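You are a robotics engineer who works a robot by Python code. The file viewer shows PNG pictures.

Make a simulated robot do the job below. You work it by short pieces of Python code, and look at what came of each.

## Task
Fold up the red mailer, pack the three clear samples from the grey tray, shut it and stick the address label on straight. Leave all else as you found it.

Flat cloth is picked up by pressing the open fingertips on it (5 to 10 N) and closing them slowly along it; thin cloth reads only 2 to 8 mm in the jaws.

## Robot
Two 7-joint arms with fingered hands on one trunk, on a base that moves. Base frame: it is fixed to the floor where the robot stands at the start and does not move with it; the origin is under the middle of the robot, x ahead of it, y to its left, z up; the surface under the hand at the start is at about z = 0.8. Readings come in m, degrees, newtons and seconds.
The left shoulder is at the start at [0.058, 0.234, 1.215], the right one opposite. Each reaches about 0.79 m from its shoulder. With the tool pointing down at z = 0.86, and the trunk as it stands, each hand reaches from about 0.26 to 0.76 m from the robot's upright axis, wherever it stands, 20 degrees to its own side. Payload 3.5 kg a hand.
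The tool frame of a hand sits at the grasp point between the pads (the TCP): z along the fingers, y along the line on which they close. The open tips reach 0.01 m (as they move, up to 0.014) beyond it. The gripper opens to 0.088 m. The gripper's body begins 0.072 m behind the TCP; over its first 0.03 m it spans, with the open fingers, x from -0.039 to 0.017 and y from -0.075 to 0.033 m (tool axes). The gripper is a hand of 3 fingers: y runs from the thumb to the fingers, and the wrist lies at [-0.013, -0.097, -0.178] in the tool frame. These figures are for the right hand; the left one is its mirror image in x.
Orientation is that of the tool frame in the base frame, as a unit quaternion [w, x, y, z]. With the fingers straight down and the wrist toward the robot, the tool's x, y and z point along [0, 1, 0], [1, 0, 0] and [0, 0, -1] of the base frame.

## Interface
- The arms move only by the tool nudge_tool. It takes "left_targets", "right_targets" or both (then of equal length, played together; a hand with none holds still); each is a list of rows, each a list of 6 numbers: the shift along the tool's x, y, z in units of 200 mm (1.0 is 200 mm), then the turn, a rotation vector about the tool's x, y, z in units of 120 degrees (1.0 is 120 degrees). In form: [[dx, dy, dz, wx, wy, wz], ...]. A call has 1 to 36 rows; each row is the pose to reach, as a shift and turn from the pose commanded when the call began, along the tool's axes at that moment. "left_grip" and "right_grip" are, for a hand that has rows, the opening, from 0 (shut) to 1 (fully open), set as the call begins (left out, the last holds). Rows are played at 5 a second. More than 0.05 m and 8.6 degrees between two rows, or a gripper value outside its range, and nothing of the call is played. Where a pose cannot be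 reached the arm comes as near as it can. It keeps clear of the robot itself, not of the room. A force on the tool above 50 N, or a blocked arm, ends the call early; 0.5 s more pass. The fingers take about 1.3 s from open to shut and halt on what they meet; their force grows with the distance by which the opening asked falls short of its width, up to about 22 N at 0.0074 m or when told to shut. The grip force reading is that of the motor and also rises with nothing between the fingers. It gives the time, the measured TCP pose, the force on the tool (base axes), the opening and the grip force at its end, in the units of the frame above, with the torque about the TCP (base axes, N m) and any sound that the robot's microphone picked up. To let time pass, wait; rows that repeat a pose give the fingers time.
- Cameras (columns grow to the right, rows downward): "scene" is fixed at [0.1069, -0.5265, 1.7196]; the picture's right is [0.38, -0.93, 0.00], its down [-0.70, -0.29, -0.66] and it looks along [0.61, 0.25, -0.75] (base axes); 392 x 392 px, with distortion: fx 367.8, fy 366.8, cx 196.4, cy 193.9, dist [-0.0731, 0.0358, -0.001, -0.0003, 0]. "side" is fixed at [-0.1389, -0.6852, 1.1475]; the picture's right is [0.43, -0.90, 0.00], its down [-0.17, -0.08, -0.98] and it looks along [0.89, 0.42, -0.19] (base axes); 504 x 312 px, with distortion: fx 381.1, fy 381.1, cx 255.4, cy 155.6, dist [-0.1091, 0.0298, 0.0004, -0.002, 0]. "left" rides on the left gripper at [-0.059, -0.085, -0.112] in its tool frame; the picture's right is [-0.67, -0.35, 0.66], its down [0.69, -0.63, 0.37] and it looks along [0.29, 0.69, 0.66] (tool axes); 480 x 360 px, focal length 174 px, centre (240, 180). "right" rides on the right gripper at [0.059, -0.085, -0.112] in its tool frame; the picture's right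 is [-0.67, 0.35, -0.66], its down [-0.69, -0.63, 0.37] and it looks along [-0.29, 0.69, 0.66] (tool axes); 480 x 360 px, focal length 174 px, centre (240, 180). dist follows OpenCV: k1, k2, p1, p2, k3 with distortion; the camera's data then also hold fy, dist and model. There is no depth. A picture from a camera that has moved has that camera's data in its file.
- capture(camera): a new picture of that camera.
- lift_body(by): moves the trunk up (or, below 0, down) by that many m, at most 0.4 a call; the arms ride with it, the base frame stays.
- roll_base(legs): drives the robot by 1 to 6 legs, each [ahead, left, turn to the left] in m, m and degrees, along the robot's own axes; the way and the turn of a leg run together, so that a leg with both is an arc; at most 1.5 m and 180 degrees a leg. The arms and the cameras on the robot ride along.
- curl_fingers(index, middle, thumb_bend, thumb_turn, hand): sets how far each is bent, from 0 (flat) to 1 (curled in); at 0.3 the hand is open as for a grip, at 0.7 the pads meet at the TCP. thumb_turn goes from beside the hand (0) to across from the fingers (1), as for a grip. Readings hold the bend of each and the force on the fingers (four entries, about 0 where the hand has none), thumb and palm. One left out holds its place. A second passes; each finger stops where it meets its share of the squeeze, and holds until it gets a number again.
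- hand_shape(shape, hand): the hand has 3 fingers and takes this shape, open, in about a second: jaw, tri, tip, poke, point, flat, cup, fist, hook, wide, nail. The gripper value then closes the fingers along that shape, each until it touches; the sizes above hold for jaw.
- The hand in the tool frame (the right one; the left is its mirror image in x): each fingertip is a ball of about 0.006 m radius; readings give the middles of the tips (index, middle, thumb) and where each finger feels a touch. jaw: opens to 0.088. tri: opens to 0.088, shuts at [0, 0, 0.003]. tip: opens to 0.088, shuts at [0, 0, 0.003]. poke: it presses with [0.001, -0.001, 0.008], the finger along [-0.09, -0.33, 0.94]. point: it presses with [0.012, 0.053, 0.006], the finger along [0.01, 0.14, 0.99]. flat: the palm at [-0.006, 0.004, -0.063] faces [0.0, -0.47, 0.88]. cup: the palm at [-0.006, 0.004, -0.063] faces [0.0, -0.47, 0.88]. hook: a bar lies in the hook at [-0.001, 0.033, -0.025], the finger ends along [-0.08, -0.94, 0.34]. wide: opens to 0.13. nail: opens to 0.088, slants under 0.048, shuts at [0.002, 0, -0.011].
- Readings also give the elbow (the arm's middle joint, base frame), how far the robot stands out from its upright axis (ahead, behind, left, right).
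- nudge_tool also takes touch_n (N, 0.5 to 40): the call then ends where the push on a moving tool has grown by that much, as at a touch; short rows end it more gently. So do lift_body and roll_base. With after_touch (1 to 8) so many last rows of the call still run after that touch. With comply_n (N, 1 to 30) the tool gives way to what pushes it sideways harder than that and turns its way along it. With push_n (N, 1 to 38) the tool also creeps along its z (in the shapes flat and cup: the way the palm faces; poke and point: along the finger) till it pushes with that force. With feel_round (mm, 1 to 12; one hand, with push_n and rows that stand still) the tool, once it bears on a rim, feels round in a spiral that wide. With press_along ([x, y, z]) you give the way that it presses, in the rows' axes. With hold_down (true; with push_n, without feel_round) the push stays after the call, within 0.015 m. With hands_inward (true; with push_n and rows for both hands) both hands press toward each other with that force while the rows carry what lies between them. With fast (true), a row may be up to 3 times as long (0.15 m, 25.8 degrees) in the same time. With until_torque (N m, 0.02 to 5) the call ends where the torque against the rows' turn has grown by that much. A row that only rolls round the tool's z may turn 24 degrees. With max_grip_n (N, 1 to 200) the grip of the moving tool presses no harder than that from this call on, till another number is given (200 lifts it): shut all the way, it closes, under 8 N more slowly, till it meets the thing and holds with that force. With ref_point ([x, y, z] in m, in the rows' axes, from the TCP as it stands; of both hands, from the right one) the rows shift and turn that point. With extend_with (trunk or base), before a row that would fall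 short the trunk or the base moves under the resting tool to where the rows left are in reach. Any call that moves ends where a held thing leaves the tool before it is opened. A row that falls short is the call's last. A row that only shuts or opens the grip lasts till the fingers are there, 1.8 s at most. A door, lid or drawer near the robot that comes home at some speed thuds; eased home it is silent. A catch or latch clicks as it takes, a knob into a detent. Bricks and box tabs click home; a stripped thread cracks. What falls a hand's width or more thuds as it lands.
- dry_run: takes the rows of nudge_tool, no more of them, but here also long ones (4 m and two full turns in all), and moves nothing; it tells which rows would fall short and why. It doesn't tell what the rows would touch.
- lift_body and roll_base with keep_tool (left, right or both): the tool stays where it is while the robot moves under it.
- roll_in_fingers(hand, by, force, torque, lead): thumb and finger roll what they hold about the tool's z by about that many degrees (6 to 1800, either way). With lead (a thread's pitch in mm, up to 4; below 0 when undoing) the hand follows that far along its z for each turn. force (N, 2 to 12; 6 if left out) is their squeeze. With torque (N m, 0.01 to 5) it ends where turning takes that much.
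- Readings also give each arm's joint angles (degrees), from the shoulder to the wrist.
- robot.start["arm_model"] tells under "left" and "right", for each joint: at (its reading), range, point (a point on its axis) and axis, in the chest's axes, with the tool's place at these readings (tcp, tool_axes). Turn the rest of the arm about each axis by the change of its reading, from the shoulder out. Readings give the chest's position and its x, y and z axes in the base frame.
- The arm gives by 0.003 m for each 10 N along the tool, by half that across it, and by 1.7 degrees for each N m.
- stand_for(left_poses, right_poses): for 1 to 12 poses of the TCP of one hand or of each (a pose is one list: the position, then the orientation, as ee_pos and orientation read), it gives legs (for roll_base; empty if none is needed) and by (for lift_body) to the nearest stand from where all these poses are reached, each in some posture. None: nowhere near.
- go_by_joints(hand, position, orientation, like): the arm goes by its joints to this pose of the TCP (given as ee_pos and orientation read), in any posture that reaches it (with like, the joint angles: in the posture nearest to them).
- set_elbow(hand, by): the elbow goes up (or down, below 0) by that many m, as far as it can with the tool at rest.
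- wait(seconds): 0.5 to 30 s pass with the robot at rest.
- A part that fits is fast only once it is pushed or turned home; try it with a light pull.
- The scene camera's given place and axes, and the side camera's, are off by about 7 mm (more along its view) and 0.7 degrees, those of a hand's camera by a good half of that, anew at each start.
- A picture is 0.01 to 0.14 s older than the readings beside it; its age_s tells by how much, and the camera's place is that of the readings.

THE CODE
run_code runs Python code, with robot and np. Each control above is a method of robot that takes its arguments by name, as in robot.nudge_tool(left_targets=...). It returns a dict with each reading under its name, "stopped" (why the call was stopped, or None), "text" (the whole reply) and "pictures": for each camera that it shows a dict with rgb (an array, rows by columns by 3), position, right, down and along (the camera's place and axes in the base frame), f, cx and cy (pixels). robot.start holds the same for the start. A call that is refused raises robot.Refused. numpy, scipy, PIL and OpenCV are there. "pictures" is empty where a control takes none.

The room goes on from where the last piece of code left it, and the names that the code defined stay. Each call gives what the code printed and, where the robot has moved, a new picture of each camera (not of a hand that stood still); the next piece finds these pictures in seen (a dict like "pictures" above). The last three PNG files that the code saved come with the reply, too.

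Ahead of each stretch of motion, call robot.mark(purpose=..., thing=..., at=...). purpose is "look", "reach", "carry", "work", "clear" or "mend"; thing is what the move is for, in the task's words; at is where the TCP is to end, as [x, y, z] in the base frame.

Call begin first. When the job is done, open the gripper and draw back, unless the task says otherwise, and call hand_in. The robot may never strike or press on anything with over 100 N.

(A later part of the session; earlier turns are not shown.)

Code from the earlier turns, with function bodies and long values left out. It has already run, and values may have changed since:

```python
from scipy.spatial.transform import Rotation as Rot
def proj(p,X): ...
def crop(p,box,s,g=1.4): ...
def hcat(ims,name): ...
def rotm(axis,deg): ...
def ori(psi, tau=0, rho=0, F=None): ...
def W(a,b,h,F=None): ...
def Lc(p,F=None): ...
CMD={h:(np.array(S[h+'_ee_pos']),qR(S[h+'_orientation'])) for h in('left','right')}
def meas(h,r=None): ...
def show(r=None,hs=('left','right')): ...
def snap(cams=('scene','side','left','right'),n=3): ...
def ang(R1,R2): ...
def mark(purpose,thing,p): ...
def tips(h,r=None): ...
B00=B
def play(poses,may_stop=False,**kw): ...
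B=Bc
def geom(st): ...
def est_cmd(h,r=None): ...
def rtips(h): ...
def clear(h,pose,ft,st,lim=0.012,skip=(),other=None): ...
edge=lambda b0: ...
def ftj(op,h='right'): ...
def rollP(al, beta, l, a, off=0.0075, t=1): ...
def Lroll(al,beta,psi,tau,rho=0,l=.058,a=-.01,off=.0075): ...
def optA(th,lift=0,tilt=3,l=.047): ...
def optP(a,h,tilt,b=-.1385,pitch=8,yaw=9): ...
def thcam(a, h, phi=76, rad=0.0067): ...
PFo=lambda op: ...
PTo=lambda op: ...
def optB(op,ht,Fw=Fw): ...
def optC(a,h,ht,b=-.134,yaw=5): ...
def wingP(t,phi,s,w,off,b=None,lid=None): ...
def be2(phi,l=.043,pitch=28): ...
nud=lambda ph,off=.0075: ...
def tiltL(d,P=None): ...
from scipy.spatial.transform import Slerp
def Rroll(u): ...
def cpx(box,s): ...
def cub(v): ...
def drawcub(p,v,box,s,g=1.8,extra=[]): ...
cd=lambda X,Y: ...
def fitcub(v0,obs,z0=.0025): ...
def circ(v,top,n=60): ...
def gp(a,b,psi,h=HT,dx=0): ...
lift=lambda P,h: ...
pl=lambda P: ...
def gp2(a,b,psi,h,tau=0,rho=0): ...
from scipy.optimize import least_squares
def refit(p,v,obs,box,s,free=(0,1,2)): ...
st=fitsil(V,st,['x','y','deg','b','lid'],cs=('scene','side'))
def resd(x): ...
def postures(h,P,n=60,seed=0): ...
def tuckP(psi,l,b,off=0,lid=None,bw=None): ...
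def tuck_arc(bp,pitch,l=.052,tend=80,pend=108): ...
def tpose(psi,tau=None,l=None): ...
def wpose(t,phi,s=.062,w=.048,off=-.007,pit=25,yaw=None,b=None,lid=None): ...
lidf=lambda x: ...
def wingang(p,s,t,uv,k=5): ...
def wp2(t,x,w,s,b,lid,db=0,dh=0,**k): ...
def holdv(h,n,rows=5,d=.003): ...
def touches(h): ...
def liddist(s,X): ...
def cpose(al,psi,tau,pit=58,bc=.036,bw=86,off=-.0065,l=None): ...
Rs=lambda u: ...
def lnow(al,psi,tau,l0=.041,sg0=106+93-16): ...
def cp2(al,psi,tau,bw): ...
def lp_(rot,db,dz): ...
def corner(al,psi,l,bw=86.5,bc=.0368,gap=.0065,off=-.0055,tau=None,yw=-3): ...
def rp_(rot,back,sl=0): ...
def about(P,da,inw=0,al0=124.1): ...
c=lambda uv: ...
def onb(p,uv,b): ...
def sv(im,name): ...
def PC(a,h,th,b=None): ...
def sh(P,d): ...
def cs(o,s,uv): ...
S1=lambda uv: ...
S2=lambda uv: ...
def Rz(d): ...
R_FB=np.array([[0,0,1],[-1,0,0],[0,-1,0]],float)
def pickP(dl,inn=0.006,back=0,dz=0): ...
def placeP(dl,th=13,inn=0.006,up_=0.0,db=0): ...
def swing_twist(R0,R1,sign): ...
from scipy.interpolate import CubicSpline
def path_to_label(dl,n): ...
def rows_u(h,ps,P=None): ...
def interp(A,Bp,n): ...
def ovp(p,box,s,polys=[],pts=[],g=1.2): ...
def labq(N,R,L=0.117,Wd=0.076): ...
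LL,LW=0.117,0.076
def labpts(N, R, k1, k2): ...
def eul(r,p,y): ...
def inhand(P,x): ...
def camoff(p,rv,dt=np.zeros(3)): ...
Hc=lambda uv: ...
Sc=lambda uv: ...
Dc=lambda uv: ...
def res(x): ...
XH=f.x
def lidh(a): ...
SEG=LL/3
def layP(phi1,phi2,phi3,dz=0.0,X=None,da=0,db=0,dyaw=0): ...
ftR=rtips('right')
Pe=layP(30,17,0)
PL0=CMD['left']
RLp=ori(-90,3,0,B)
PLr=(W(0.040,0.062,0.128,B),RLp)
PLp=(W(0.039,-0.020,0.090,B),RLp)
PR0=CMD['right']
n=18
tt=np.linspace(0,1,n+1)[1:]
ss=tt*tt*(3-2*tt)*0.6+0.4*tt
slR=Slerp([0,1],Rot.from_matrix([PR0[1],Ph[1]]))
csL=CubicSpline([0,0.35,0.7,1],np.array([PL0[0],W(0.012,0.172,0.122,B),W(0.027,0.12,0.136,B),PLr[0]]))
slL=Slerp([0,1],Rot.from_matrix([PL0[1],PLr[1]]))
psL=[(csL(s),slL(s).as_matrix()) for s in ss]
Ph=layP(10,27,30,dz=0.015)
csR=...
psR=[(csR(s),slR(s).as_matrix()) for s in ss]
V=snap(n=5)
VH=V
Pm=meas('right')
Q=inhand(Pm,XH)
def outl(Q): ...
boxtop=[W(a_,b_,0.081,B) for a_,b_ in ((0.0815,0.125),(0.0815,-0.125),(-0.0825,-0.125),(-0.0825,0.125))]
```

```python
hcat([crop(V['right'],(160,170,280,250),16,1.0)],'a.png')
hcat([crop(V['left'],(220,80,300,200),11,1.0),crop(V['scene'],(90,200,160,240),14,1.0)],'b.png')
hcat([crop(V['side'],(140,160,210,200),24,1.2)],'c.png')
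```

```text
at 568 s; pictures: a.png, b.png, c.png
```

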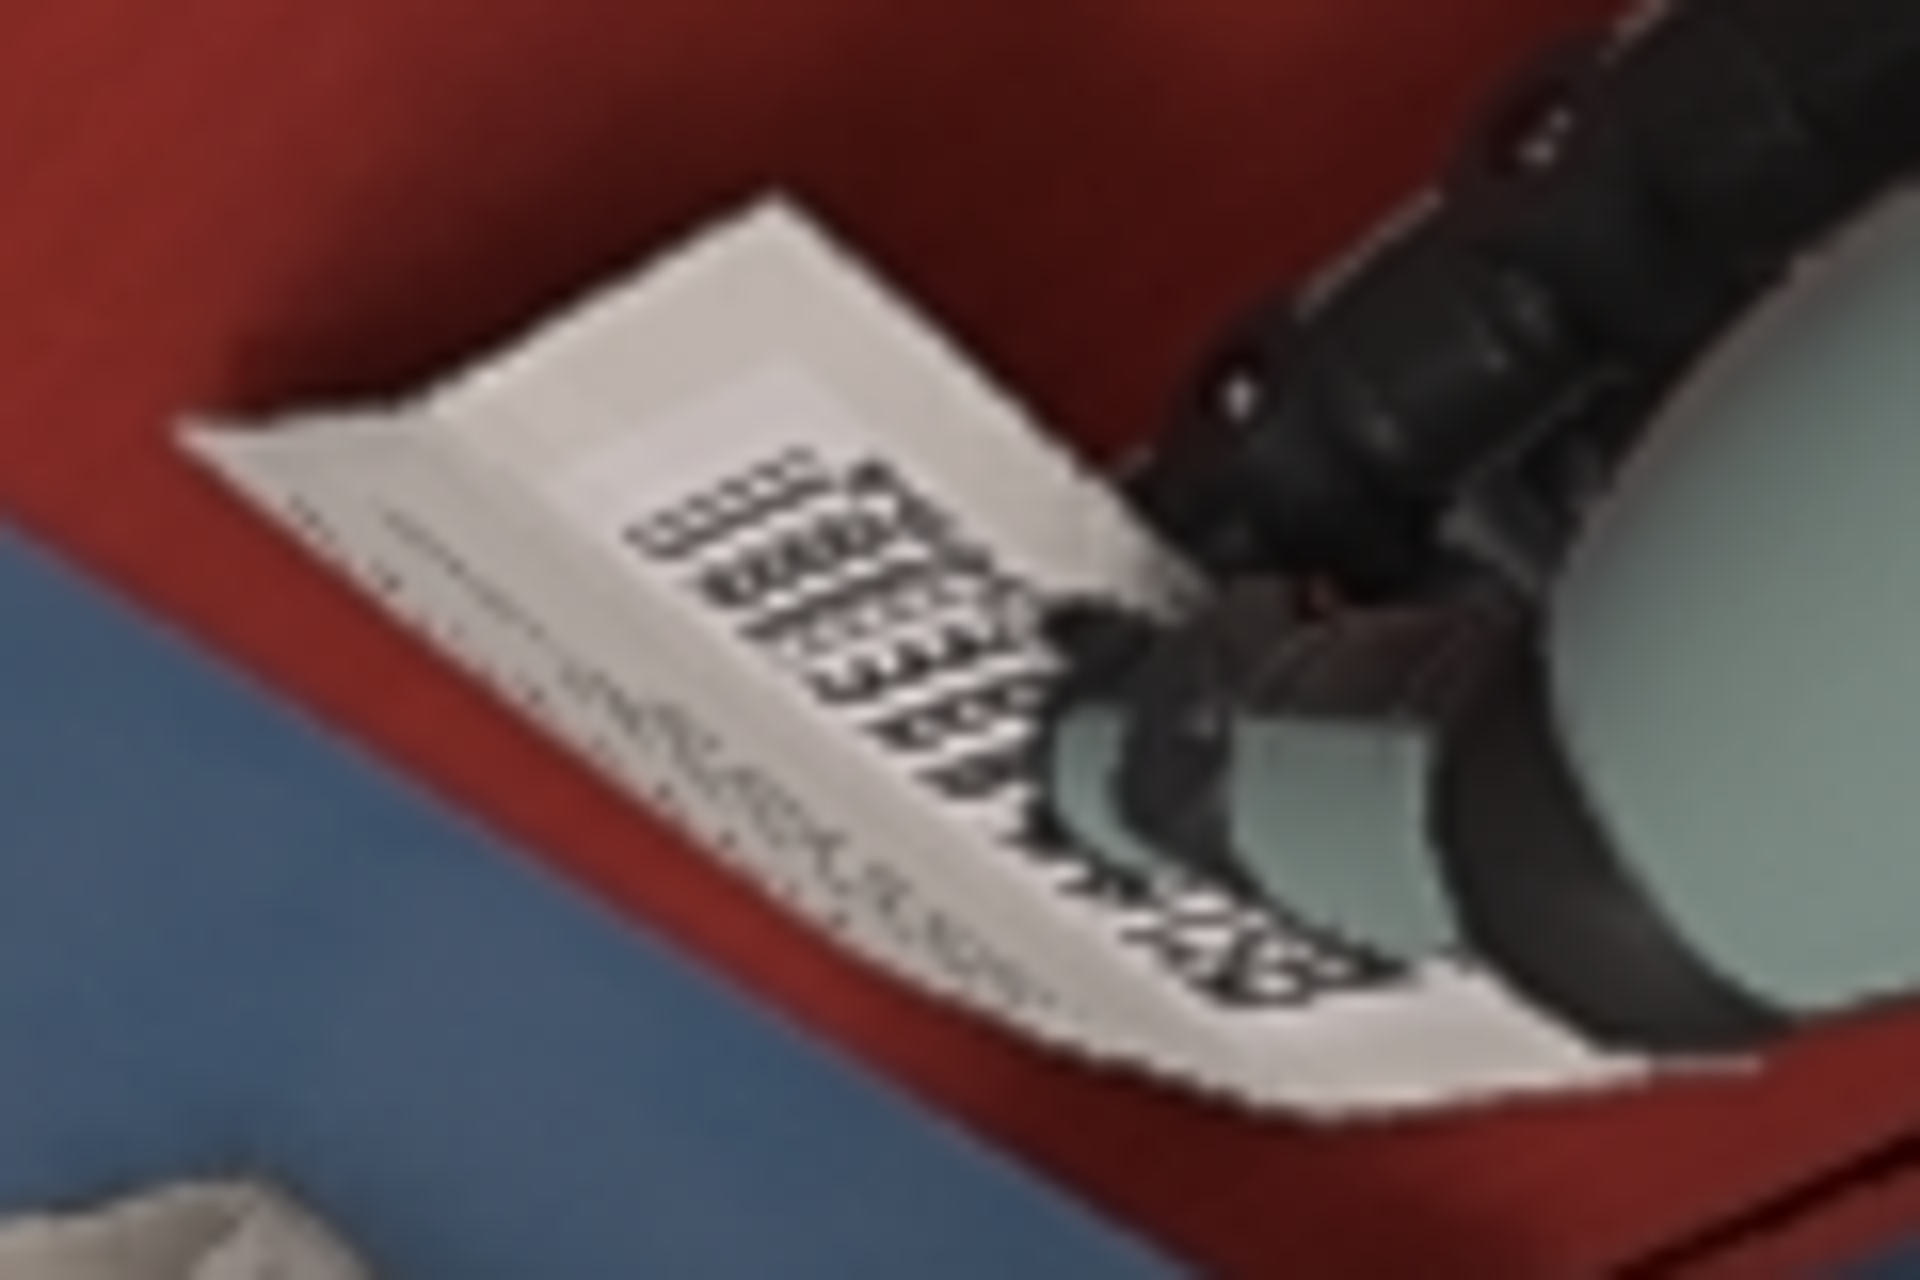

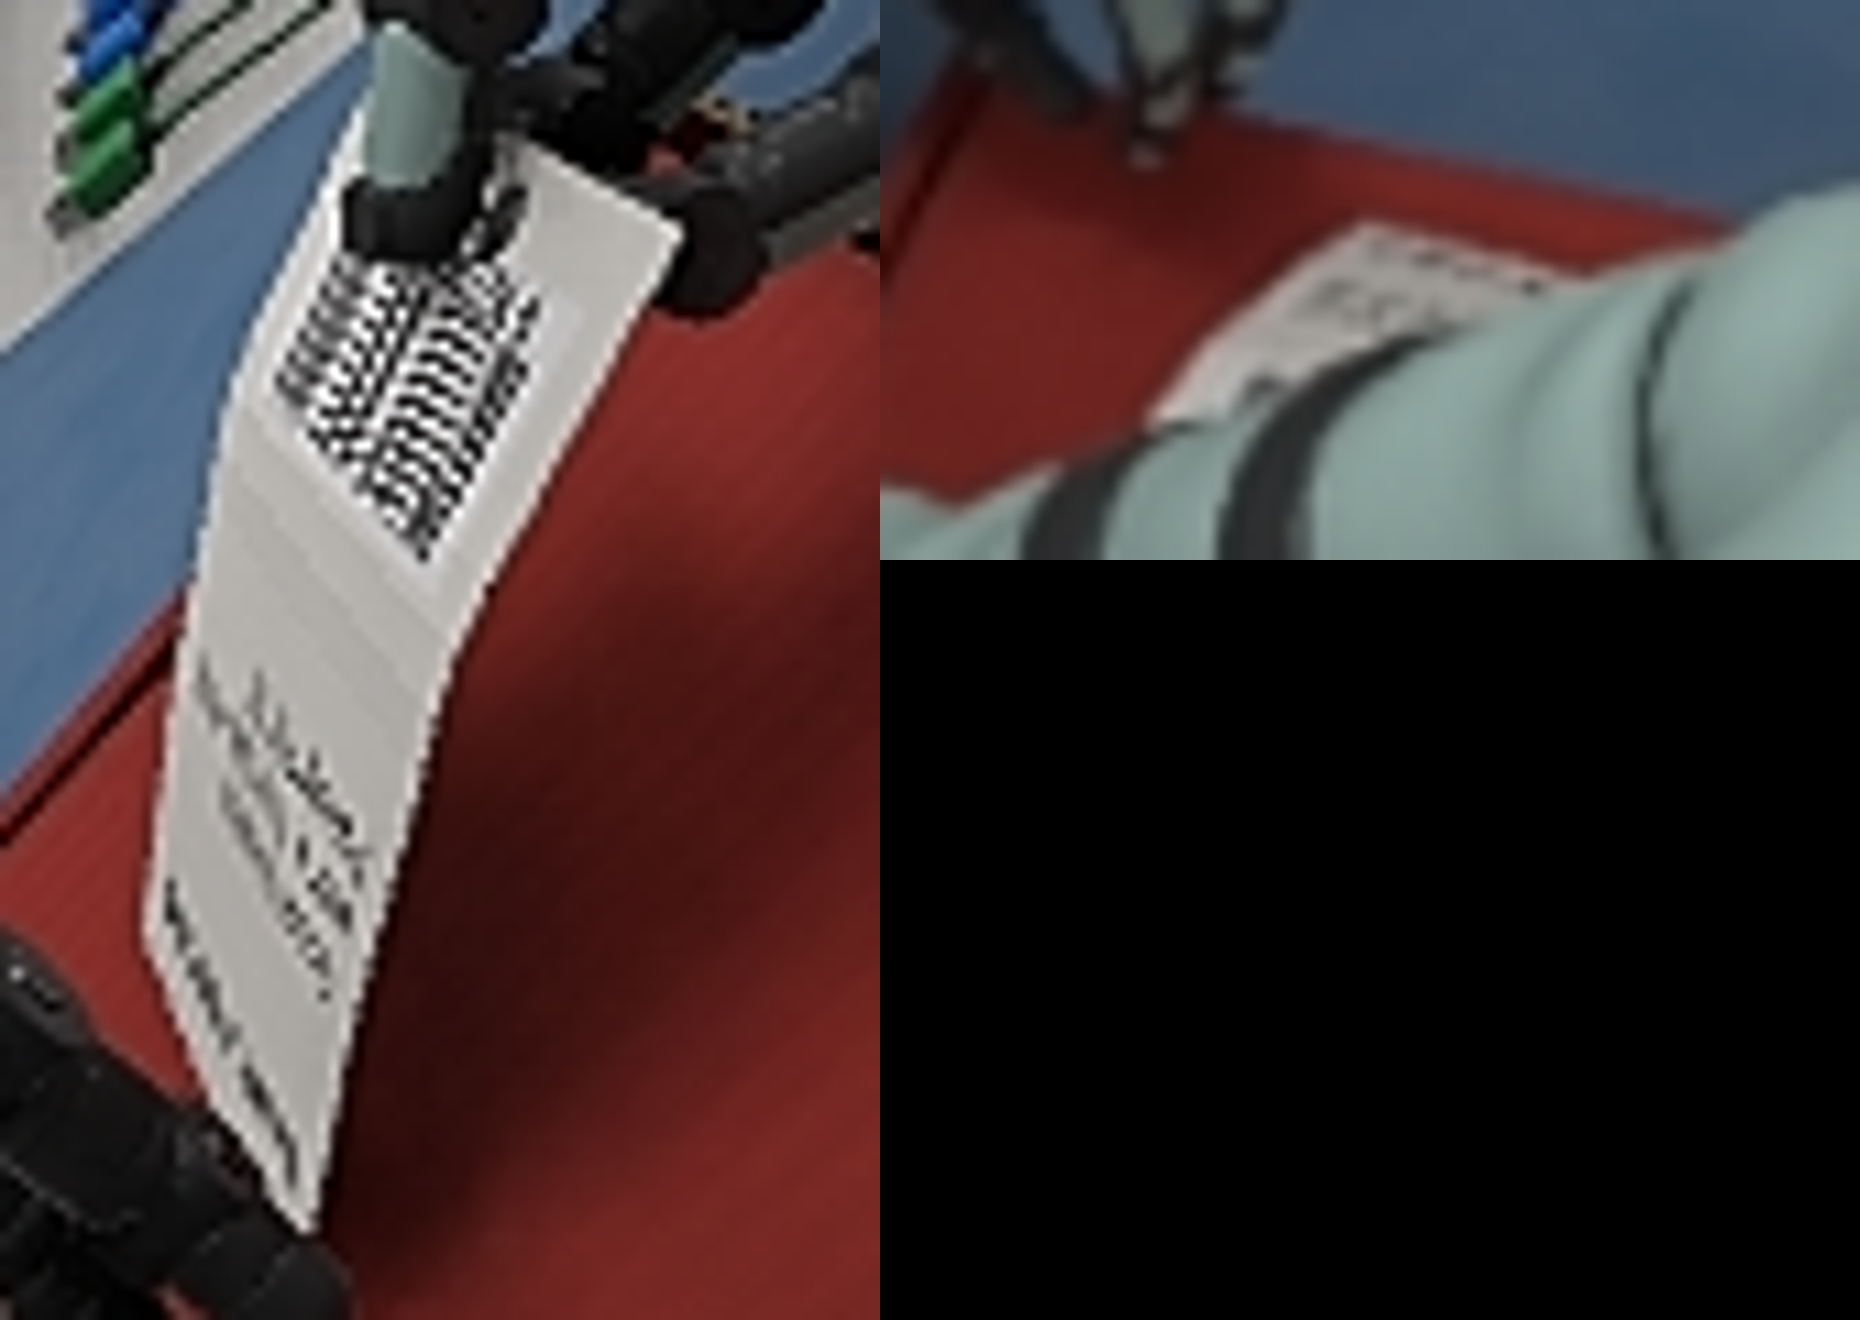

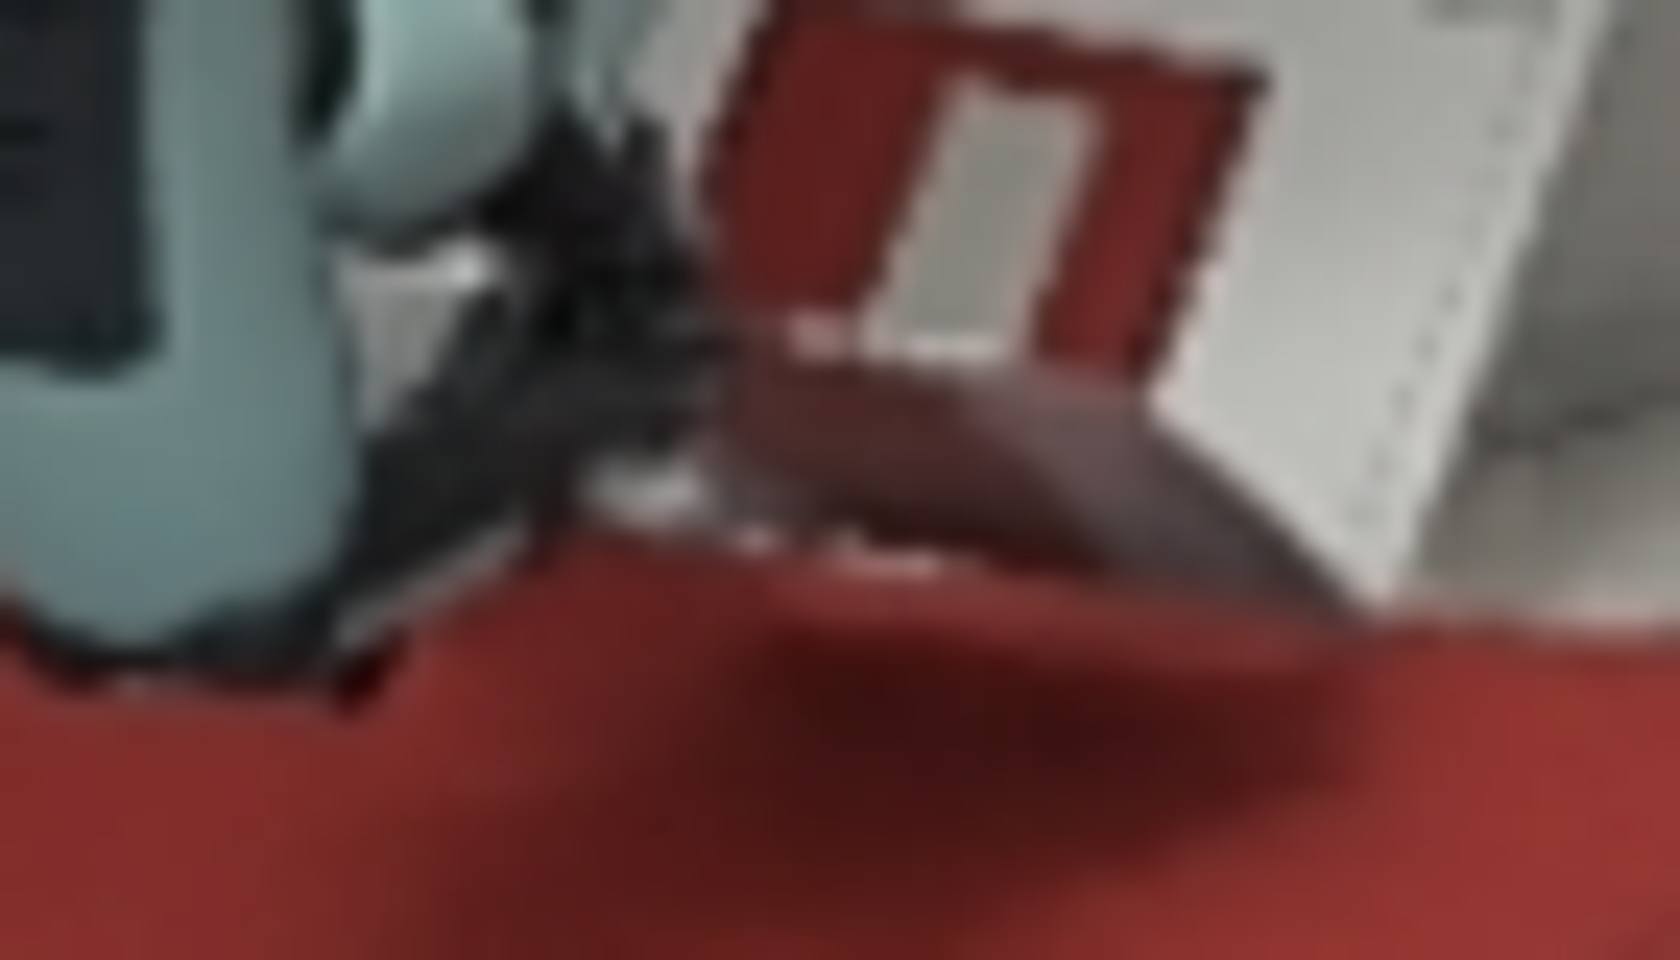

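```python
hcat([crop(V['right'],(100,50,340,270),7,1.2)],'a.png')
hcat([crop(V['left'],(200,80,480,320),6,1.4)],'b.png')
g=geom(st)
for k in ('f','b','lid','sL','rL','sR','rR'):
    print(k,np.round([Lc(p,B) for p in g[k]],4).tolist())
```

```text
f [[-0.0795, -0.1205, 0.0015], [-0.0822, -0.1205, 0.0795], [-0.0822, 0.1205, 0.0795], [-0.0795, 0.1205, 0.0015]]
b [[0.0795, -0.1205, 0.0015], [0.0813, -0.1205, 0.0795], [0.0813, 0.1205, 0.0795], [0.0795, 0.1205, 0.0015]]
lid [[0.0813, -0.1125, 0.0795], [-0.0742, -0.1125, 0.0795], [-0.0742, 0.1125, 0.0795], [0.0813, 0.1125, 0.0795]]
sL [[-0.0795, 0.1235, 0.0015], [-0.0795, 0.1235, 0.0805], [0.0795, 0.1235, 0.0805], [0.0795, 0.1235, 0.0015]]
rL [[-0.0765, 0.1235, 0.0805], [-0.0765, 0.117, 0.0805], [0.0765, 0.117, 0.0805], [0.0765, 0.1235, 0.0805]]
sR [[-0.0795, -0.1235, 0.0015], [-0.0795, -0.1235, 0.0805], [0.0795, -0.1235, 0.0805], [0.0795, -0.1235, 0.0015]]
rR [[-0.0765, -0.1235, 0.0805], [-0.0765, -0.117, 0.0805], [0.0765, -0.117, 0.0805], [0.0765, -0.1235, 0.0805]]
at 568 s; pictures: a.png, b.png
```

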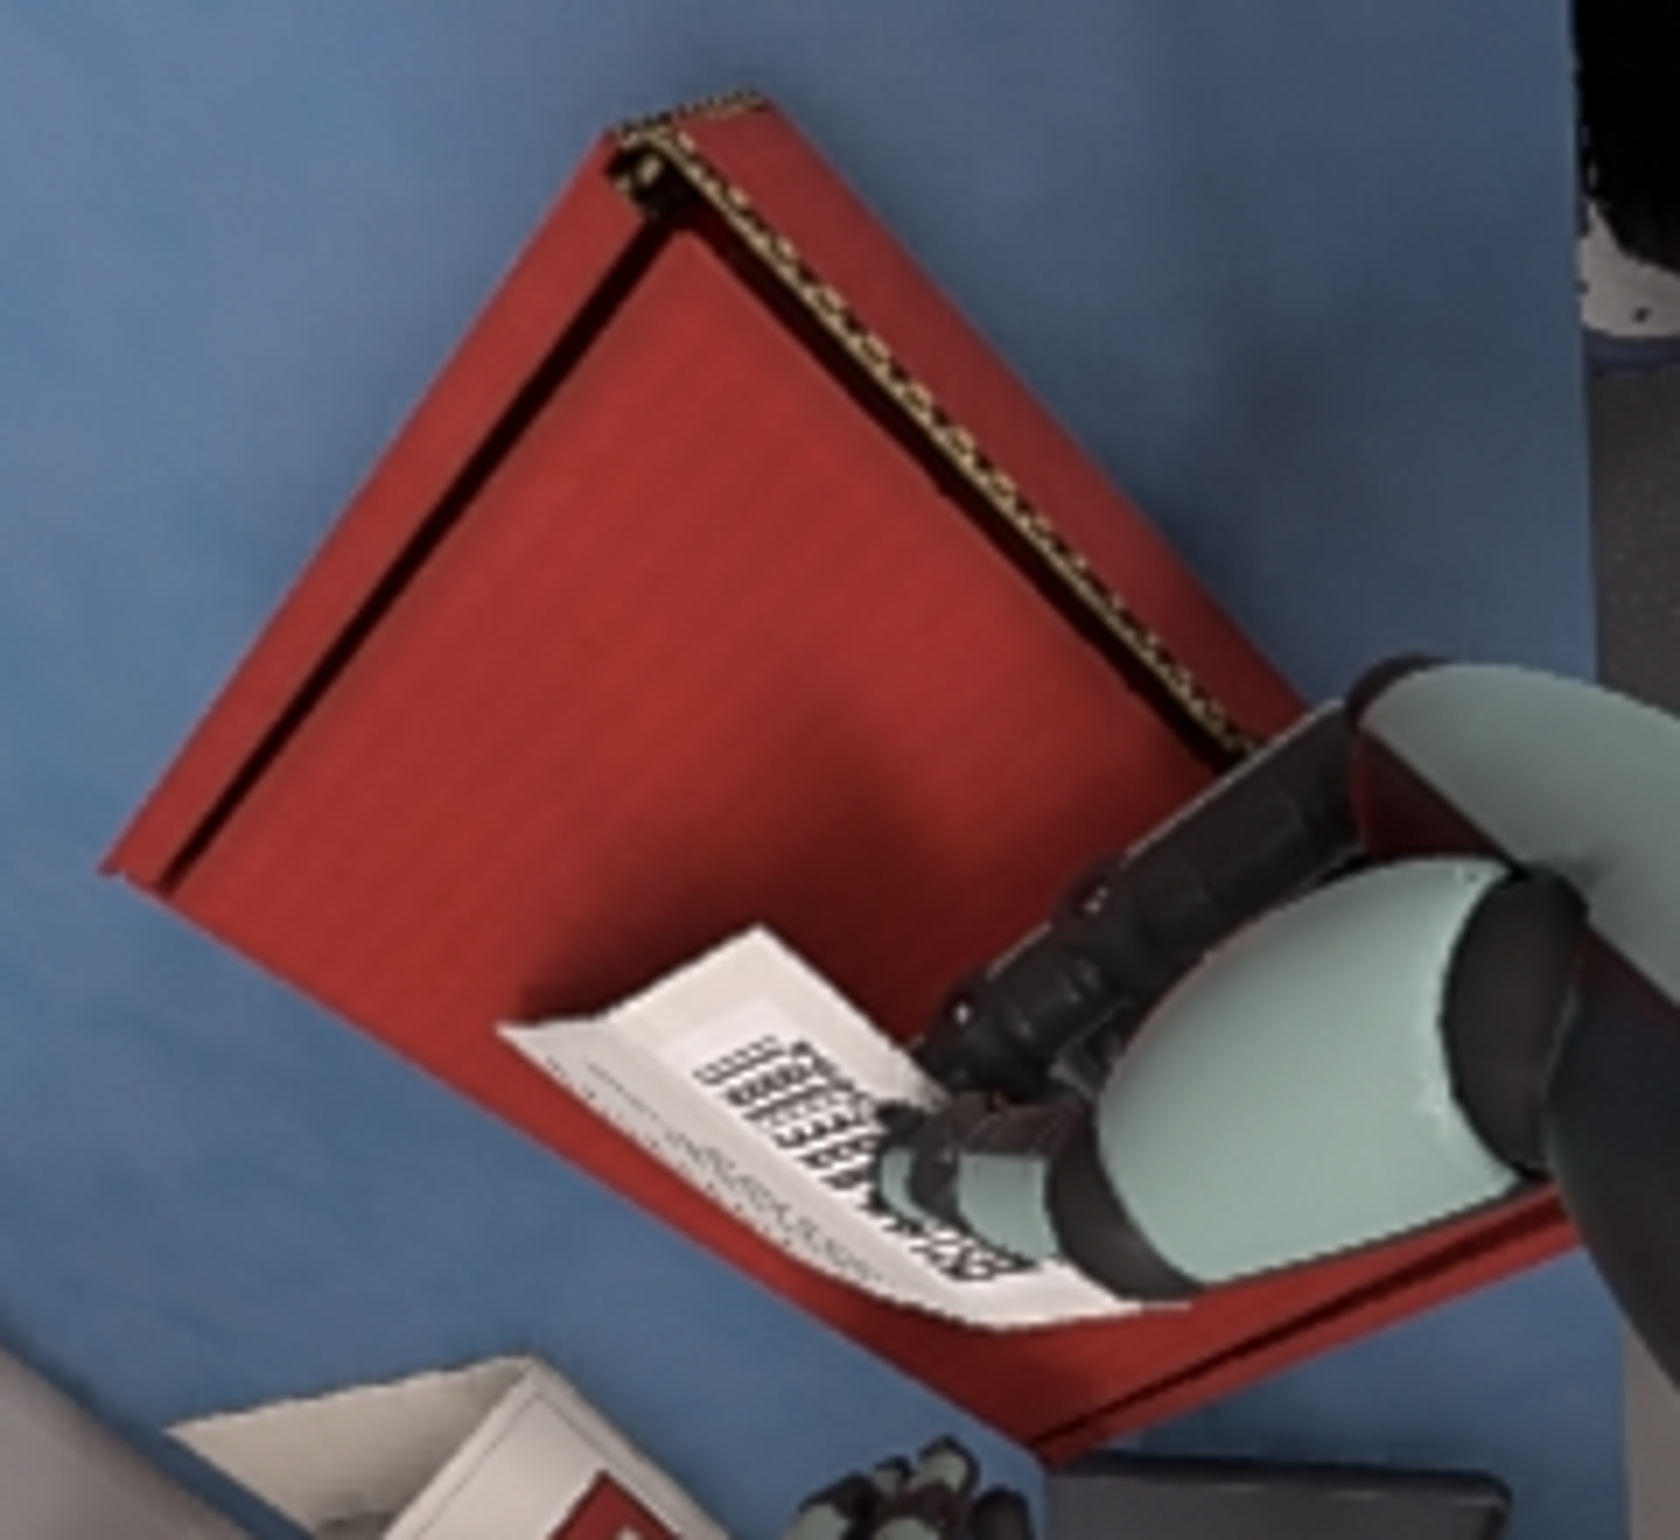

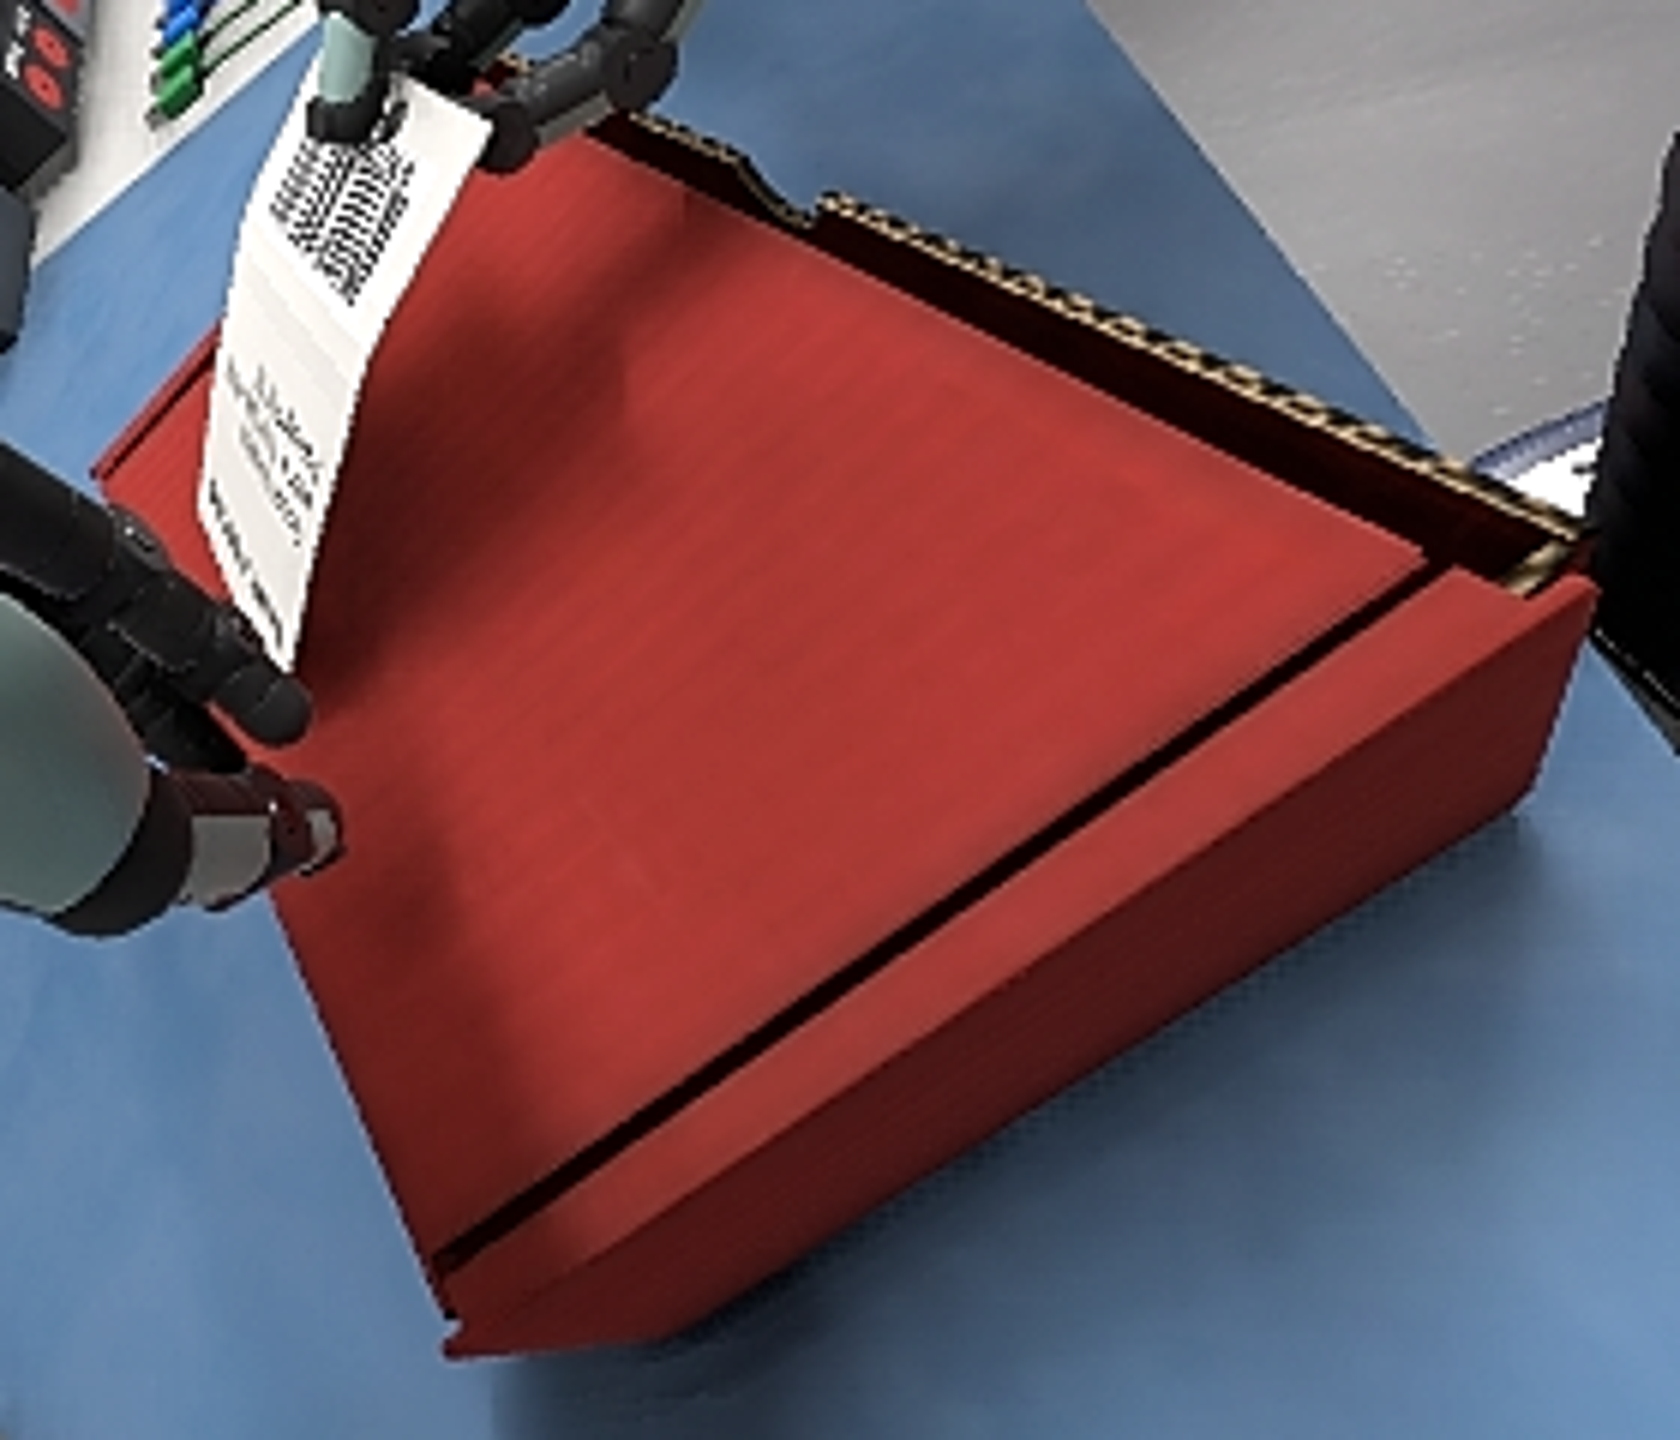

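```python
def boxpts(d):
    aS,hb,hT,aLb,aLf,hLf,bl=d
    P={'SRb':(aS,-hb,hT),'SRf':(-aS,-hb,hT),'SLb':(aS,hb,hT),'SLf':(-aS,hb,hT),'SLb0':(aS,hb,0.002),'SLf0':(-aS,hb,0.002),
       'FR0':(-0.081,-0.122,0.001),'FL0':(-0.081,0.122,0.001),'LRf':(aLf,-bl,hLf),'LLf':(aLf,bl,hLf),'LRb':(aLb,-bl,hT),'LLb':(aLb,bl,hT)}
    return {k:W(*v,B) for k,v in P.items()}
D0=np.array([0.0795,0.125,0.0812,0.080,-0.075,0.078,0.1135]); Dsig=np.array([.001,.001,.001,.002,.002,.002,.001])
def C_(o,s,xo=0): return lambda u,v: cs(o,s,(u-xo,v))
def ptline(cam,A,Bq,uv):
    a=np.ravel(proj(cam,A)); b=np.ravel(proj(cam,Bq)); t=(b-a)/np.linalg.norm(b-a); d=np.array(uv)-a
    return t[0]*d[1]-t[1]*d[0]
def jointfit(V,ob,x0,verbose=True,hinge_prior=(4,2.5)):
    cams=['right','left','scene','side']
    c0={'right':np.r_[XH[8:11],0,0,0],'left':np.zeros(6),'scene':np.zeros(6),'side':np.zeros(6)}
    cs_={'right':np.r_[[.5]*3,[.003]*3],'left':np.r_[[.6]*3,[.003]*3],'scene':np.r_[[.06]*3,[.001]*3],'side':np.r_[[.06]*3,[.001]*3]}
    def unpack(x):
        Q=labpts(W(*x[:3],B),B.R@eul(*x[3:6]),x[6],x[7]); P=boxpts(x[8:15])
        for i in range(4):
            P[f'{i}L']=Q[i,0]; P[f'{i}R']=Q[i,1]
        return P,{c:camoff(V[c],x[15+6*i:18+6*i],x[18+6*i:21+6*i]) for i,c in enumerate(cams)},Q
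    def res(x):
        P,C,_=unpack(x); o=[]
        for c,k,uv,w in ob:
            if isinstance(k,tuple): o.append(w*ptline(C[c],P[k[0]],P[k[1]],uv))
            else: o+=list(w*(np.ravel(proj(C[c],P[k]))-uv))
        o+=list((x[8:15]-D0)/Dsig*0.6); o.append((x[7]-hinge_prior[0])/hinge_prior[1]*0.6)
        for i,c in enumerate(cams): o+=list((x[15+6*i:21+6*i]-c0[c])/cs_[c]*0.6)
        return np.array(o)
    xs=np.r_[[.001]*3,[1]*5,[.001]*7,np.tile(np.r_[[.3]*3,[.001]*3],4)]
    f=least_squares(res,np.r_[x0,D0,np.concatenate([c0[c] for c in cams])],x_scale=xs,loss='soft_l1')
    P,C,Q=unpack(f.x); sd=np.sqrt(np.diag(np.linalg.pinv(f.jac.T@f.jac)))*0.6
    if verbose:
        np.set_printoptions(suppress=True,linewidth=170)
        print('label',np.round(f.x[:8],4),'\n  sd',np.round(sd[:8],4)); print('box',np.round(f.x[8:15],4)); print('cams',np.round(f.x[15:].reshape(4,6),4))
        i=0;s=''
        for c,k,uv,w in ob:
            n=1 if isinstance(k,tuple) else 2; s+=f'{c[:2]}:{k}={np.round(f.fun[i:i+n]/w,1)} '; i+=n
        print(s); print(np.round([[Lc(p,B) for p in r_] for r_ in Q],4).tolist())
    return f.x,C,Q,P
rb=C_((100,50),7); lb=C_((200,80),6); rl=C_((160,170),16); ll=C_((220,80),11); sl_=C_((90,200),14,880); dl_=C_((140,160),24)
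ob=[('right','SRb',rb(102,870),1),('right','SRf',rb(608,132),.7),('right','FR0',rb(775,103),.7),('right','LRf',rb(683,232),1),('right','LRb',rb(172,895),1),('right','LLb',rb(1030,1440),.7),('right','SLb',rb(1050,1467),.7),
('right',('SLb','SLf'),rb(1572,1243),1),('right',('LRf','LLf'),rb(1215,775),1),('right',('FR0','FL0'),rb(1305,715),1),('right',('LRb','LLb'),rb(600,1168),1),
('left','SLb',lb(443,1355),1),('left','SLf',lb(1597,590),.7),('left','SLb0',lb(660,1338),.5),('left','SLf0',lb(1525,808),.5),('left','LLf',lb(1425,552),1),('left','LLb',lb(432,1255),.7),('left','LRb',lb(103,483),1),('left','SRb',lb(90,472),1),('left',('LRf','LLf'),lb(590,135),1),('left',('SRb','SRf'),lb(218,325),1),('left',('LRb','LLb'),lb(270,900),1),
('right','0R',rl(778,188),1),('right','1R',rl(415,402),.7),('right','3R',rl(165,425),1),('right','3L',rl(870,975),.3),('right','1L',rl(1320,1122),.5),('right','0L',rl(1790,1062),.2),('right',('0R','0L'),rl(1215,585),1),('right',('0L','1L'),rl(1650,1075),1),('right',('3R','3L'),rl(700,850),1),('right',('2L','1L'),rl(1150,1068),1),
('left','0L',ll(685,232),1),('left','1L',ll(445,665),.6),('left','3L',ll(312,1240),.7),('left','3R',ll(142,940),1),('left','1R',ll(232,385),.6),('left',('0R','0L'),ll(515,145),1),('left',('0R','1R'),ll(362,90),1),('left',('3R','3L'),ll(215,1110),1),
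('scene','3L',sl_(1360,222),2),('scene','1L',sl_(1205,342),1),('scene',('3R','3L'),sl_(1585,278),2),('scene',('0L','1L'),sl_(1145,415),2),('scene',('LRb','LLb'),sl_(1290,120),2),('scene',('LRb','LLb'),sl_(1740,222),2),
('side','3R',dl_(1385,632),1.2),('side',('3R','2R'),dl_(1250,505),1.2),('side',('3R','3L'),dl_(900,572),1.2)]
xf,Cf,Qf,Pf=jointfit(VH,ob,np.array([-0.049,-0.02,0.138,0,15,0,17,4]))
```

```text
label [-0.0493 -0.0204  0.1441  3.5557 16.7252 -0.269  16.1473  4.1803] 
  sd [0.0006 0.0006 0.0009 0.4347 0.9829 0.3214 1.8458 2.0996]
box [ 0.0811  0.1254  0.0803  0.0778 -0.0782  0.0776  0.1133]
cams [[ 0.3149 -0.7014  0.2345 -0.0003  0.0039 -0.0014]
 [ 0.0256 -0.0105  0.2757 -0.0013  0.0003 -0.0015]
 [-0.035   0.0177 -0.0023  0.0002  0.0004  0.0001]
 [ 0.0081  0.0601 -0.0003  0.001  -0.0001  0.0001]]
ri:SRb=[-0.1 -0.1] ri:SRf=[ 0.1 -0.4] ri:FR0=[0.5 0.1] ri:LRf=[-0.1 -0.3] ri:LRb=[0.1 0.8] ri:LLb=[-1.4  0.3] ri:SLb=[-1. -0.] ri:('SLb', 'SLf')=[-0.6] ri:('LRf', 'LLf')=[-0.6] ri:('FR0', 'FL0')=[1.6] ri:('LRb', 'LLb')=[-0.7] le:SLb=[0.1 0.3] le:SLf=[-1.1  0.2] le:SLb0=[ 1.6 -0.5] le:SLf0=[ 0.1 -0.9] le:LLf=[0.1 0.3] le:LLb=[-1.5  0.3] le:LRb=[0.3 0.4] le:SRb=[0.  0.1] le:('LRf', 'LLf')=[0.3] le:('SRb', 'SRf')=[0.1] le:('LRb', 'LLb')=[0.9] ri:0R=[-0.   0.8] ri:1R=[0.2 0.6] ri:3R=[0.5 0.1] ri:3L=[-1.2 -2.1] ri:1L=[-1.2 -0.7] ri:0L=[-2.7 -0.8] ri:('0R', '0L')=[0.1] ri:('0L', '1L')=[-0.8] ri:('3R', '3L')=[1.2] ri:('2L', '1L')=[0.2] le:0L=[ 0.  -0.3] le:1L=[-0.1 -0.9] le:3L=[-1.6  5.5] le:3R=[0.1 0.2] le:1R=[-0.6  0.3] le:('0R', '0L')=[1.1] le:('0R', '1R')=[0.3] le:('3R', '3L')=[-0.1] sc:3L=[ 0.3 -0.4] sc:1L=[ 0.  -0.5] sc:('3R', '3L')=[0.1] sc:('0L', '1L')=[0.] sc:('LRb', 'LLb')=[0.3] sc:('LRb', 'LLb')=[0.3] si:3R=[0.3 0.6] si:('3R', '2R')=[-0.2] si:('3R', '3L')=[-0.5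] 
[[[-0.0484, 0.0175, 0.1464], [-0.0501, -0.0583, 0.1419]], [[-0.0111, 0.0173, 0.1352], [-0.0128, -0.0585, 0.1307]], [[0.0217, 0.0178, 0.114], [0.02, -0.058, 0.1095]], [[0.0528, 0.0185, 0.0905], [0.0511, -0.0573, 0.086]]]
at 568 s; pictures: none, as the robot has not moved
```

```python
Pc=CMD['right']; Rh=Pc[1]@R_FB.T
Rl=Rh.T@B.R@eul(*xf[3:6]); e=Rot.from_matrix(Rl).as_euler('ZYX',degrees=True)
X2=np.r_[Rh.T@(W(*xf[:3],B)-Pc[0]),e[2],e[1],e[0],xf[6],xf[7]]; print(np.round(X2,4))
print(np.abs(inhand(Pc,X2)-Qf).max())
def qs(p1,r): 
    p2=p1+16.1*(1-r); return (p1,p2,p2+4.1*(1-2*r))
steps=[(16.5,0,0.0075),(16.5,0,0.0055),(16.8,0,0.002),(17.5,0.15,0),(19.5,0.45,0),(22.5,0.85,0),(26,1.27,0),(29.5,1.66,0),(32.5,1.97,0),(34.5,2.17,0),(35.5,2.26,0)]
psR=[layP(*qs(p1,r_),dz=dz-0.0005,X=X2) for p1,r_,dz in steps]
for P,s_ in zip(psR,steps):
    c=clear('right',P,ftR,st,lim=0.03); print(np.round(qs(*s_[:2]),1),np.round(Lc(P[0],B),4),min(c.values()))
n=len(psR); tt=np.linspace(0,1,n+1)[1:]; ss=tt*tt*(3-2*tt)
PLh=(W(0.038,-0.020,0.104,B),RLp)
csL=CubicSpline([0,0.55,1],np.array([CMD['left'][0],W(0.040,0.008,0.124,B),PLh[0]]))
psL=[(csL(s),RLp) for s in ss]
print([np.round(Lc(P[0],B),3).tolist() for P in psL])
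print([clear('left',Pl_,ftj(0.006,'left')*[-1,1,1],st,lim=0.02,other=(Pr_,ftR)) for Pl_,Pr_ in zip(psL[-3:],psR[-3:])])
t=robot.dry_run(right_targets=rows_u('right',psR),left_targets=rows_u('left',psL))['text']; print(t)
```

```text
[-0.0068  0.0026  0.0039 -3.9374  2.1957 -1.9374 16.1473  4.1803]
2.7755575615628914e-17
[16.5 32.6 36.7] [-0.0373 -0.0221  0.1374] 25
[16.5 32.6 36.7] [-0.0373 -0.0221  0.1354] 23
[16.8 32.9 37. ] [-0.0371 -0.0221  0.1324] 21
[17.5 31.2 34.1] [-0.0388 -0.0221  0.1282] 17
[19.5 28.4 28.8] [-0.0414 -0.0221  0.1245] 14
[22.5 24.9 22. ] [-0.044  -0.0221  0.1199] 12
[26.  21.7 15.3] [-0.0457 -0.0221  0.1155] 9
[29.5 18.9  9.4] [-0.0465 -0.0221  0.1115] 7
[32.5 16.9  4.8] [-0.0467 -0.0221  0.1087] 7
[34.5 15.7  2. ] [-0.0465 -0.0221  0.107 ] 6
[35.5 15.2  0.8] [-0.0463 -0.0221  0.1064] 6
[[0.04, 0.059, 0.128], [0.04, 0.052, 0.129], [0.04, 0.042, 0.129], [0.04, 0.03, 0.129], [0.04, 0.018, 0.127], [0.04, 0.007, 0.124], [0.04, -0.003, 0.119], [0.039, -0.01, 0.114], [0.038, -0.016, 0.109], [0.038, -0.019, 0.105], [0.038, -0.02, 0.104]]
[{'thumbtip/lid': 19, 'indextip/lid': 19, 'middletip/lid': 20}, {'thumbtip/lid': 15, 'indextip/lid': 15, 'middletip/lid': 16}, {'thumbtip/lid': 14, 'indextip/lid': 14, 'middletip/lid': 15}]
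every row is in reach
left fingertips at the last pose, as now bent (base frame): [[0.599, -0.151, 0.902], [0.613, -0.149, 0.903], [0.602, -0.131, 0.902]]
right fingertips at the last pose, as now bent (base frame): [[0.521, -0.16, 0.904], [0.517, -0.146, 0.905], [0.525, -0.154, 0.911]]
at 568 s; pictures: scene, side
```

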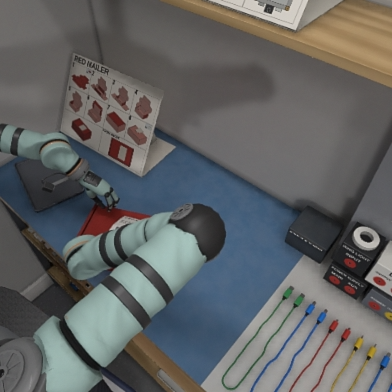

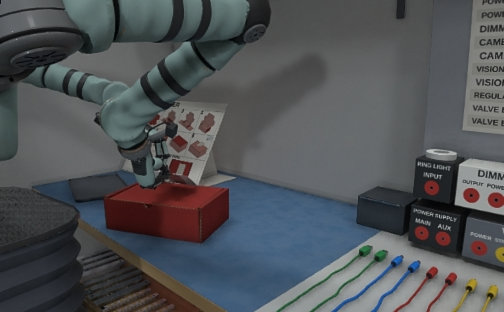

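```python
mark('carry','address label',psR[-1][0])
r=play({'right':psR,'left':psL},may_stop=True)
show(); print(rtips('right'))
V=snap(n=5); VP=V
Q=labpts(W(*(np.array([0.0585,-0.02,0.0802])-SEG*sum(rotm(np.array([0,1.,0]),p)[:,0] for p in qs(35.5,2.26))),B),B.R@eul(0,35.5,0),-20.3,-14.4)
bt=[Pf[k] for k in ('SLb','SRb','SRf','SLf')]
hcat([ovp(V['scene'],(60,170,200,290),7,[outl(Q),bt],[]),ovp(V['side'],(95,140,245,250),6,[outl(Q),bt],[])],'a.png')
hcat([ovp(camoff(V['right'],xf[15:18],xf[18:21]),(110,70,370,310),6,[outl(Q),bt],[])],'b.png')
hcat([ovp(camoff(V['left'],xf[21:24],xf[24:27]),(170,60,430,300),6,[outl(Q),bt],[])],'c.png')
```

```text
t 570.6 stopped None
  >> right_touch: [[0.0051, -0.0028, 0.0027], [-0.0099, -0.0022, 0.0015], [-0.0001, -0.003, 0.0016]]
  >> left joints allow a turn about the tool's z of: [80.0, 0.0]
  >> right joints allow a turn about the tool's z of: [170.0, -60.0]
  left [ 0.0379 -0.0191  0.1054] cmd [ 0.038 -0.02   0.104] F [ 0.2 -0.8 -0.1] op 0.0054 ff [0.0, 0.0, 0.0, 0.0, 0.0, 0.1] q [79, 40, -84, 87, -97, 39, 155]
  right [-0.0481 -0.021   0.1054] cmd [-0.0463 -0.0221  0.1064] F [-0.2 -1.  -0.9] op 0.0 ff [7.5, 3.6, 0.0, 0.1, 11.9, 0.1] q [105, 33, -116, 118, 72, -54, -59]
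[[ 0.0057  0.0006  0.0029]
 [-0.01    0.0022  0.0012]
 [-0.0001 -0.0063  0.0021]]
at 571 s; pictures: scene, right, left, side, a.png, b.png, c.png
```

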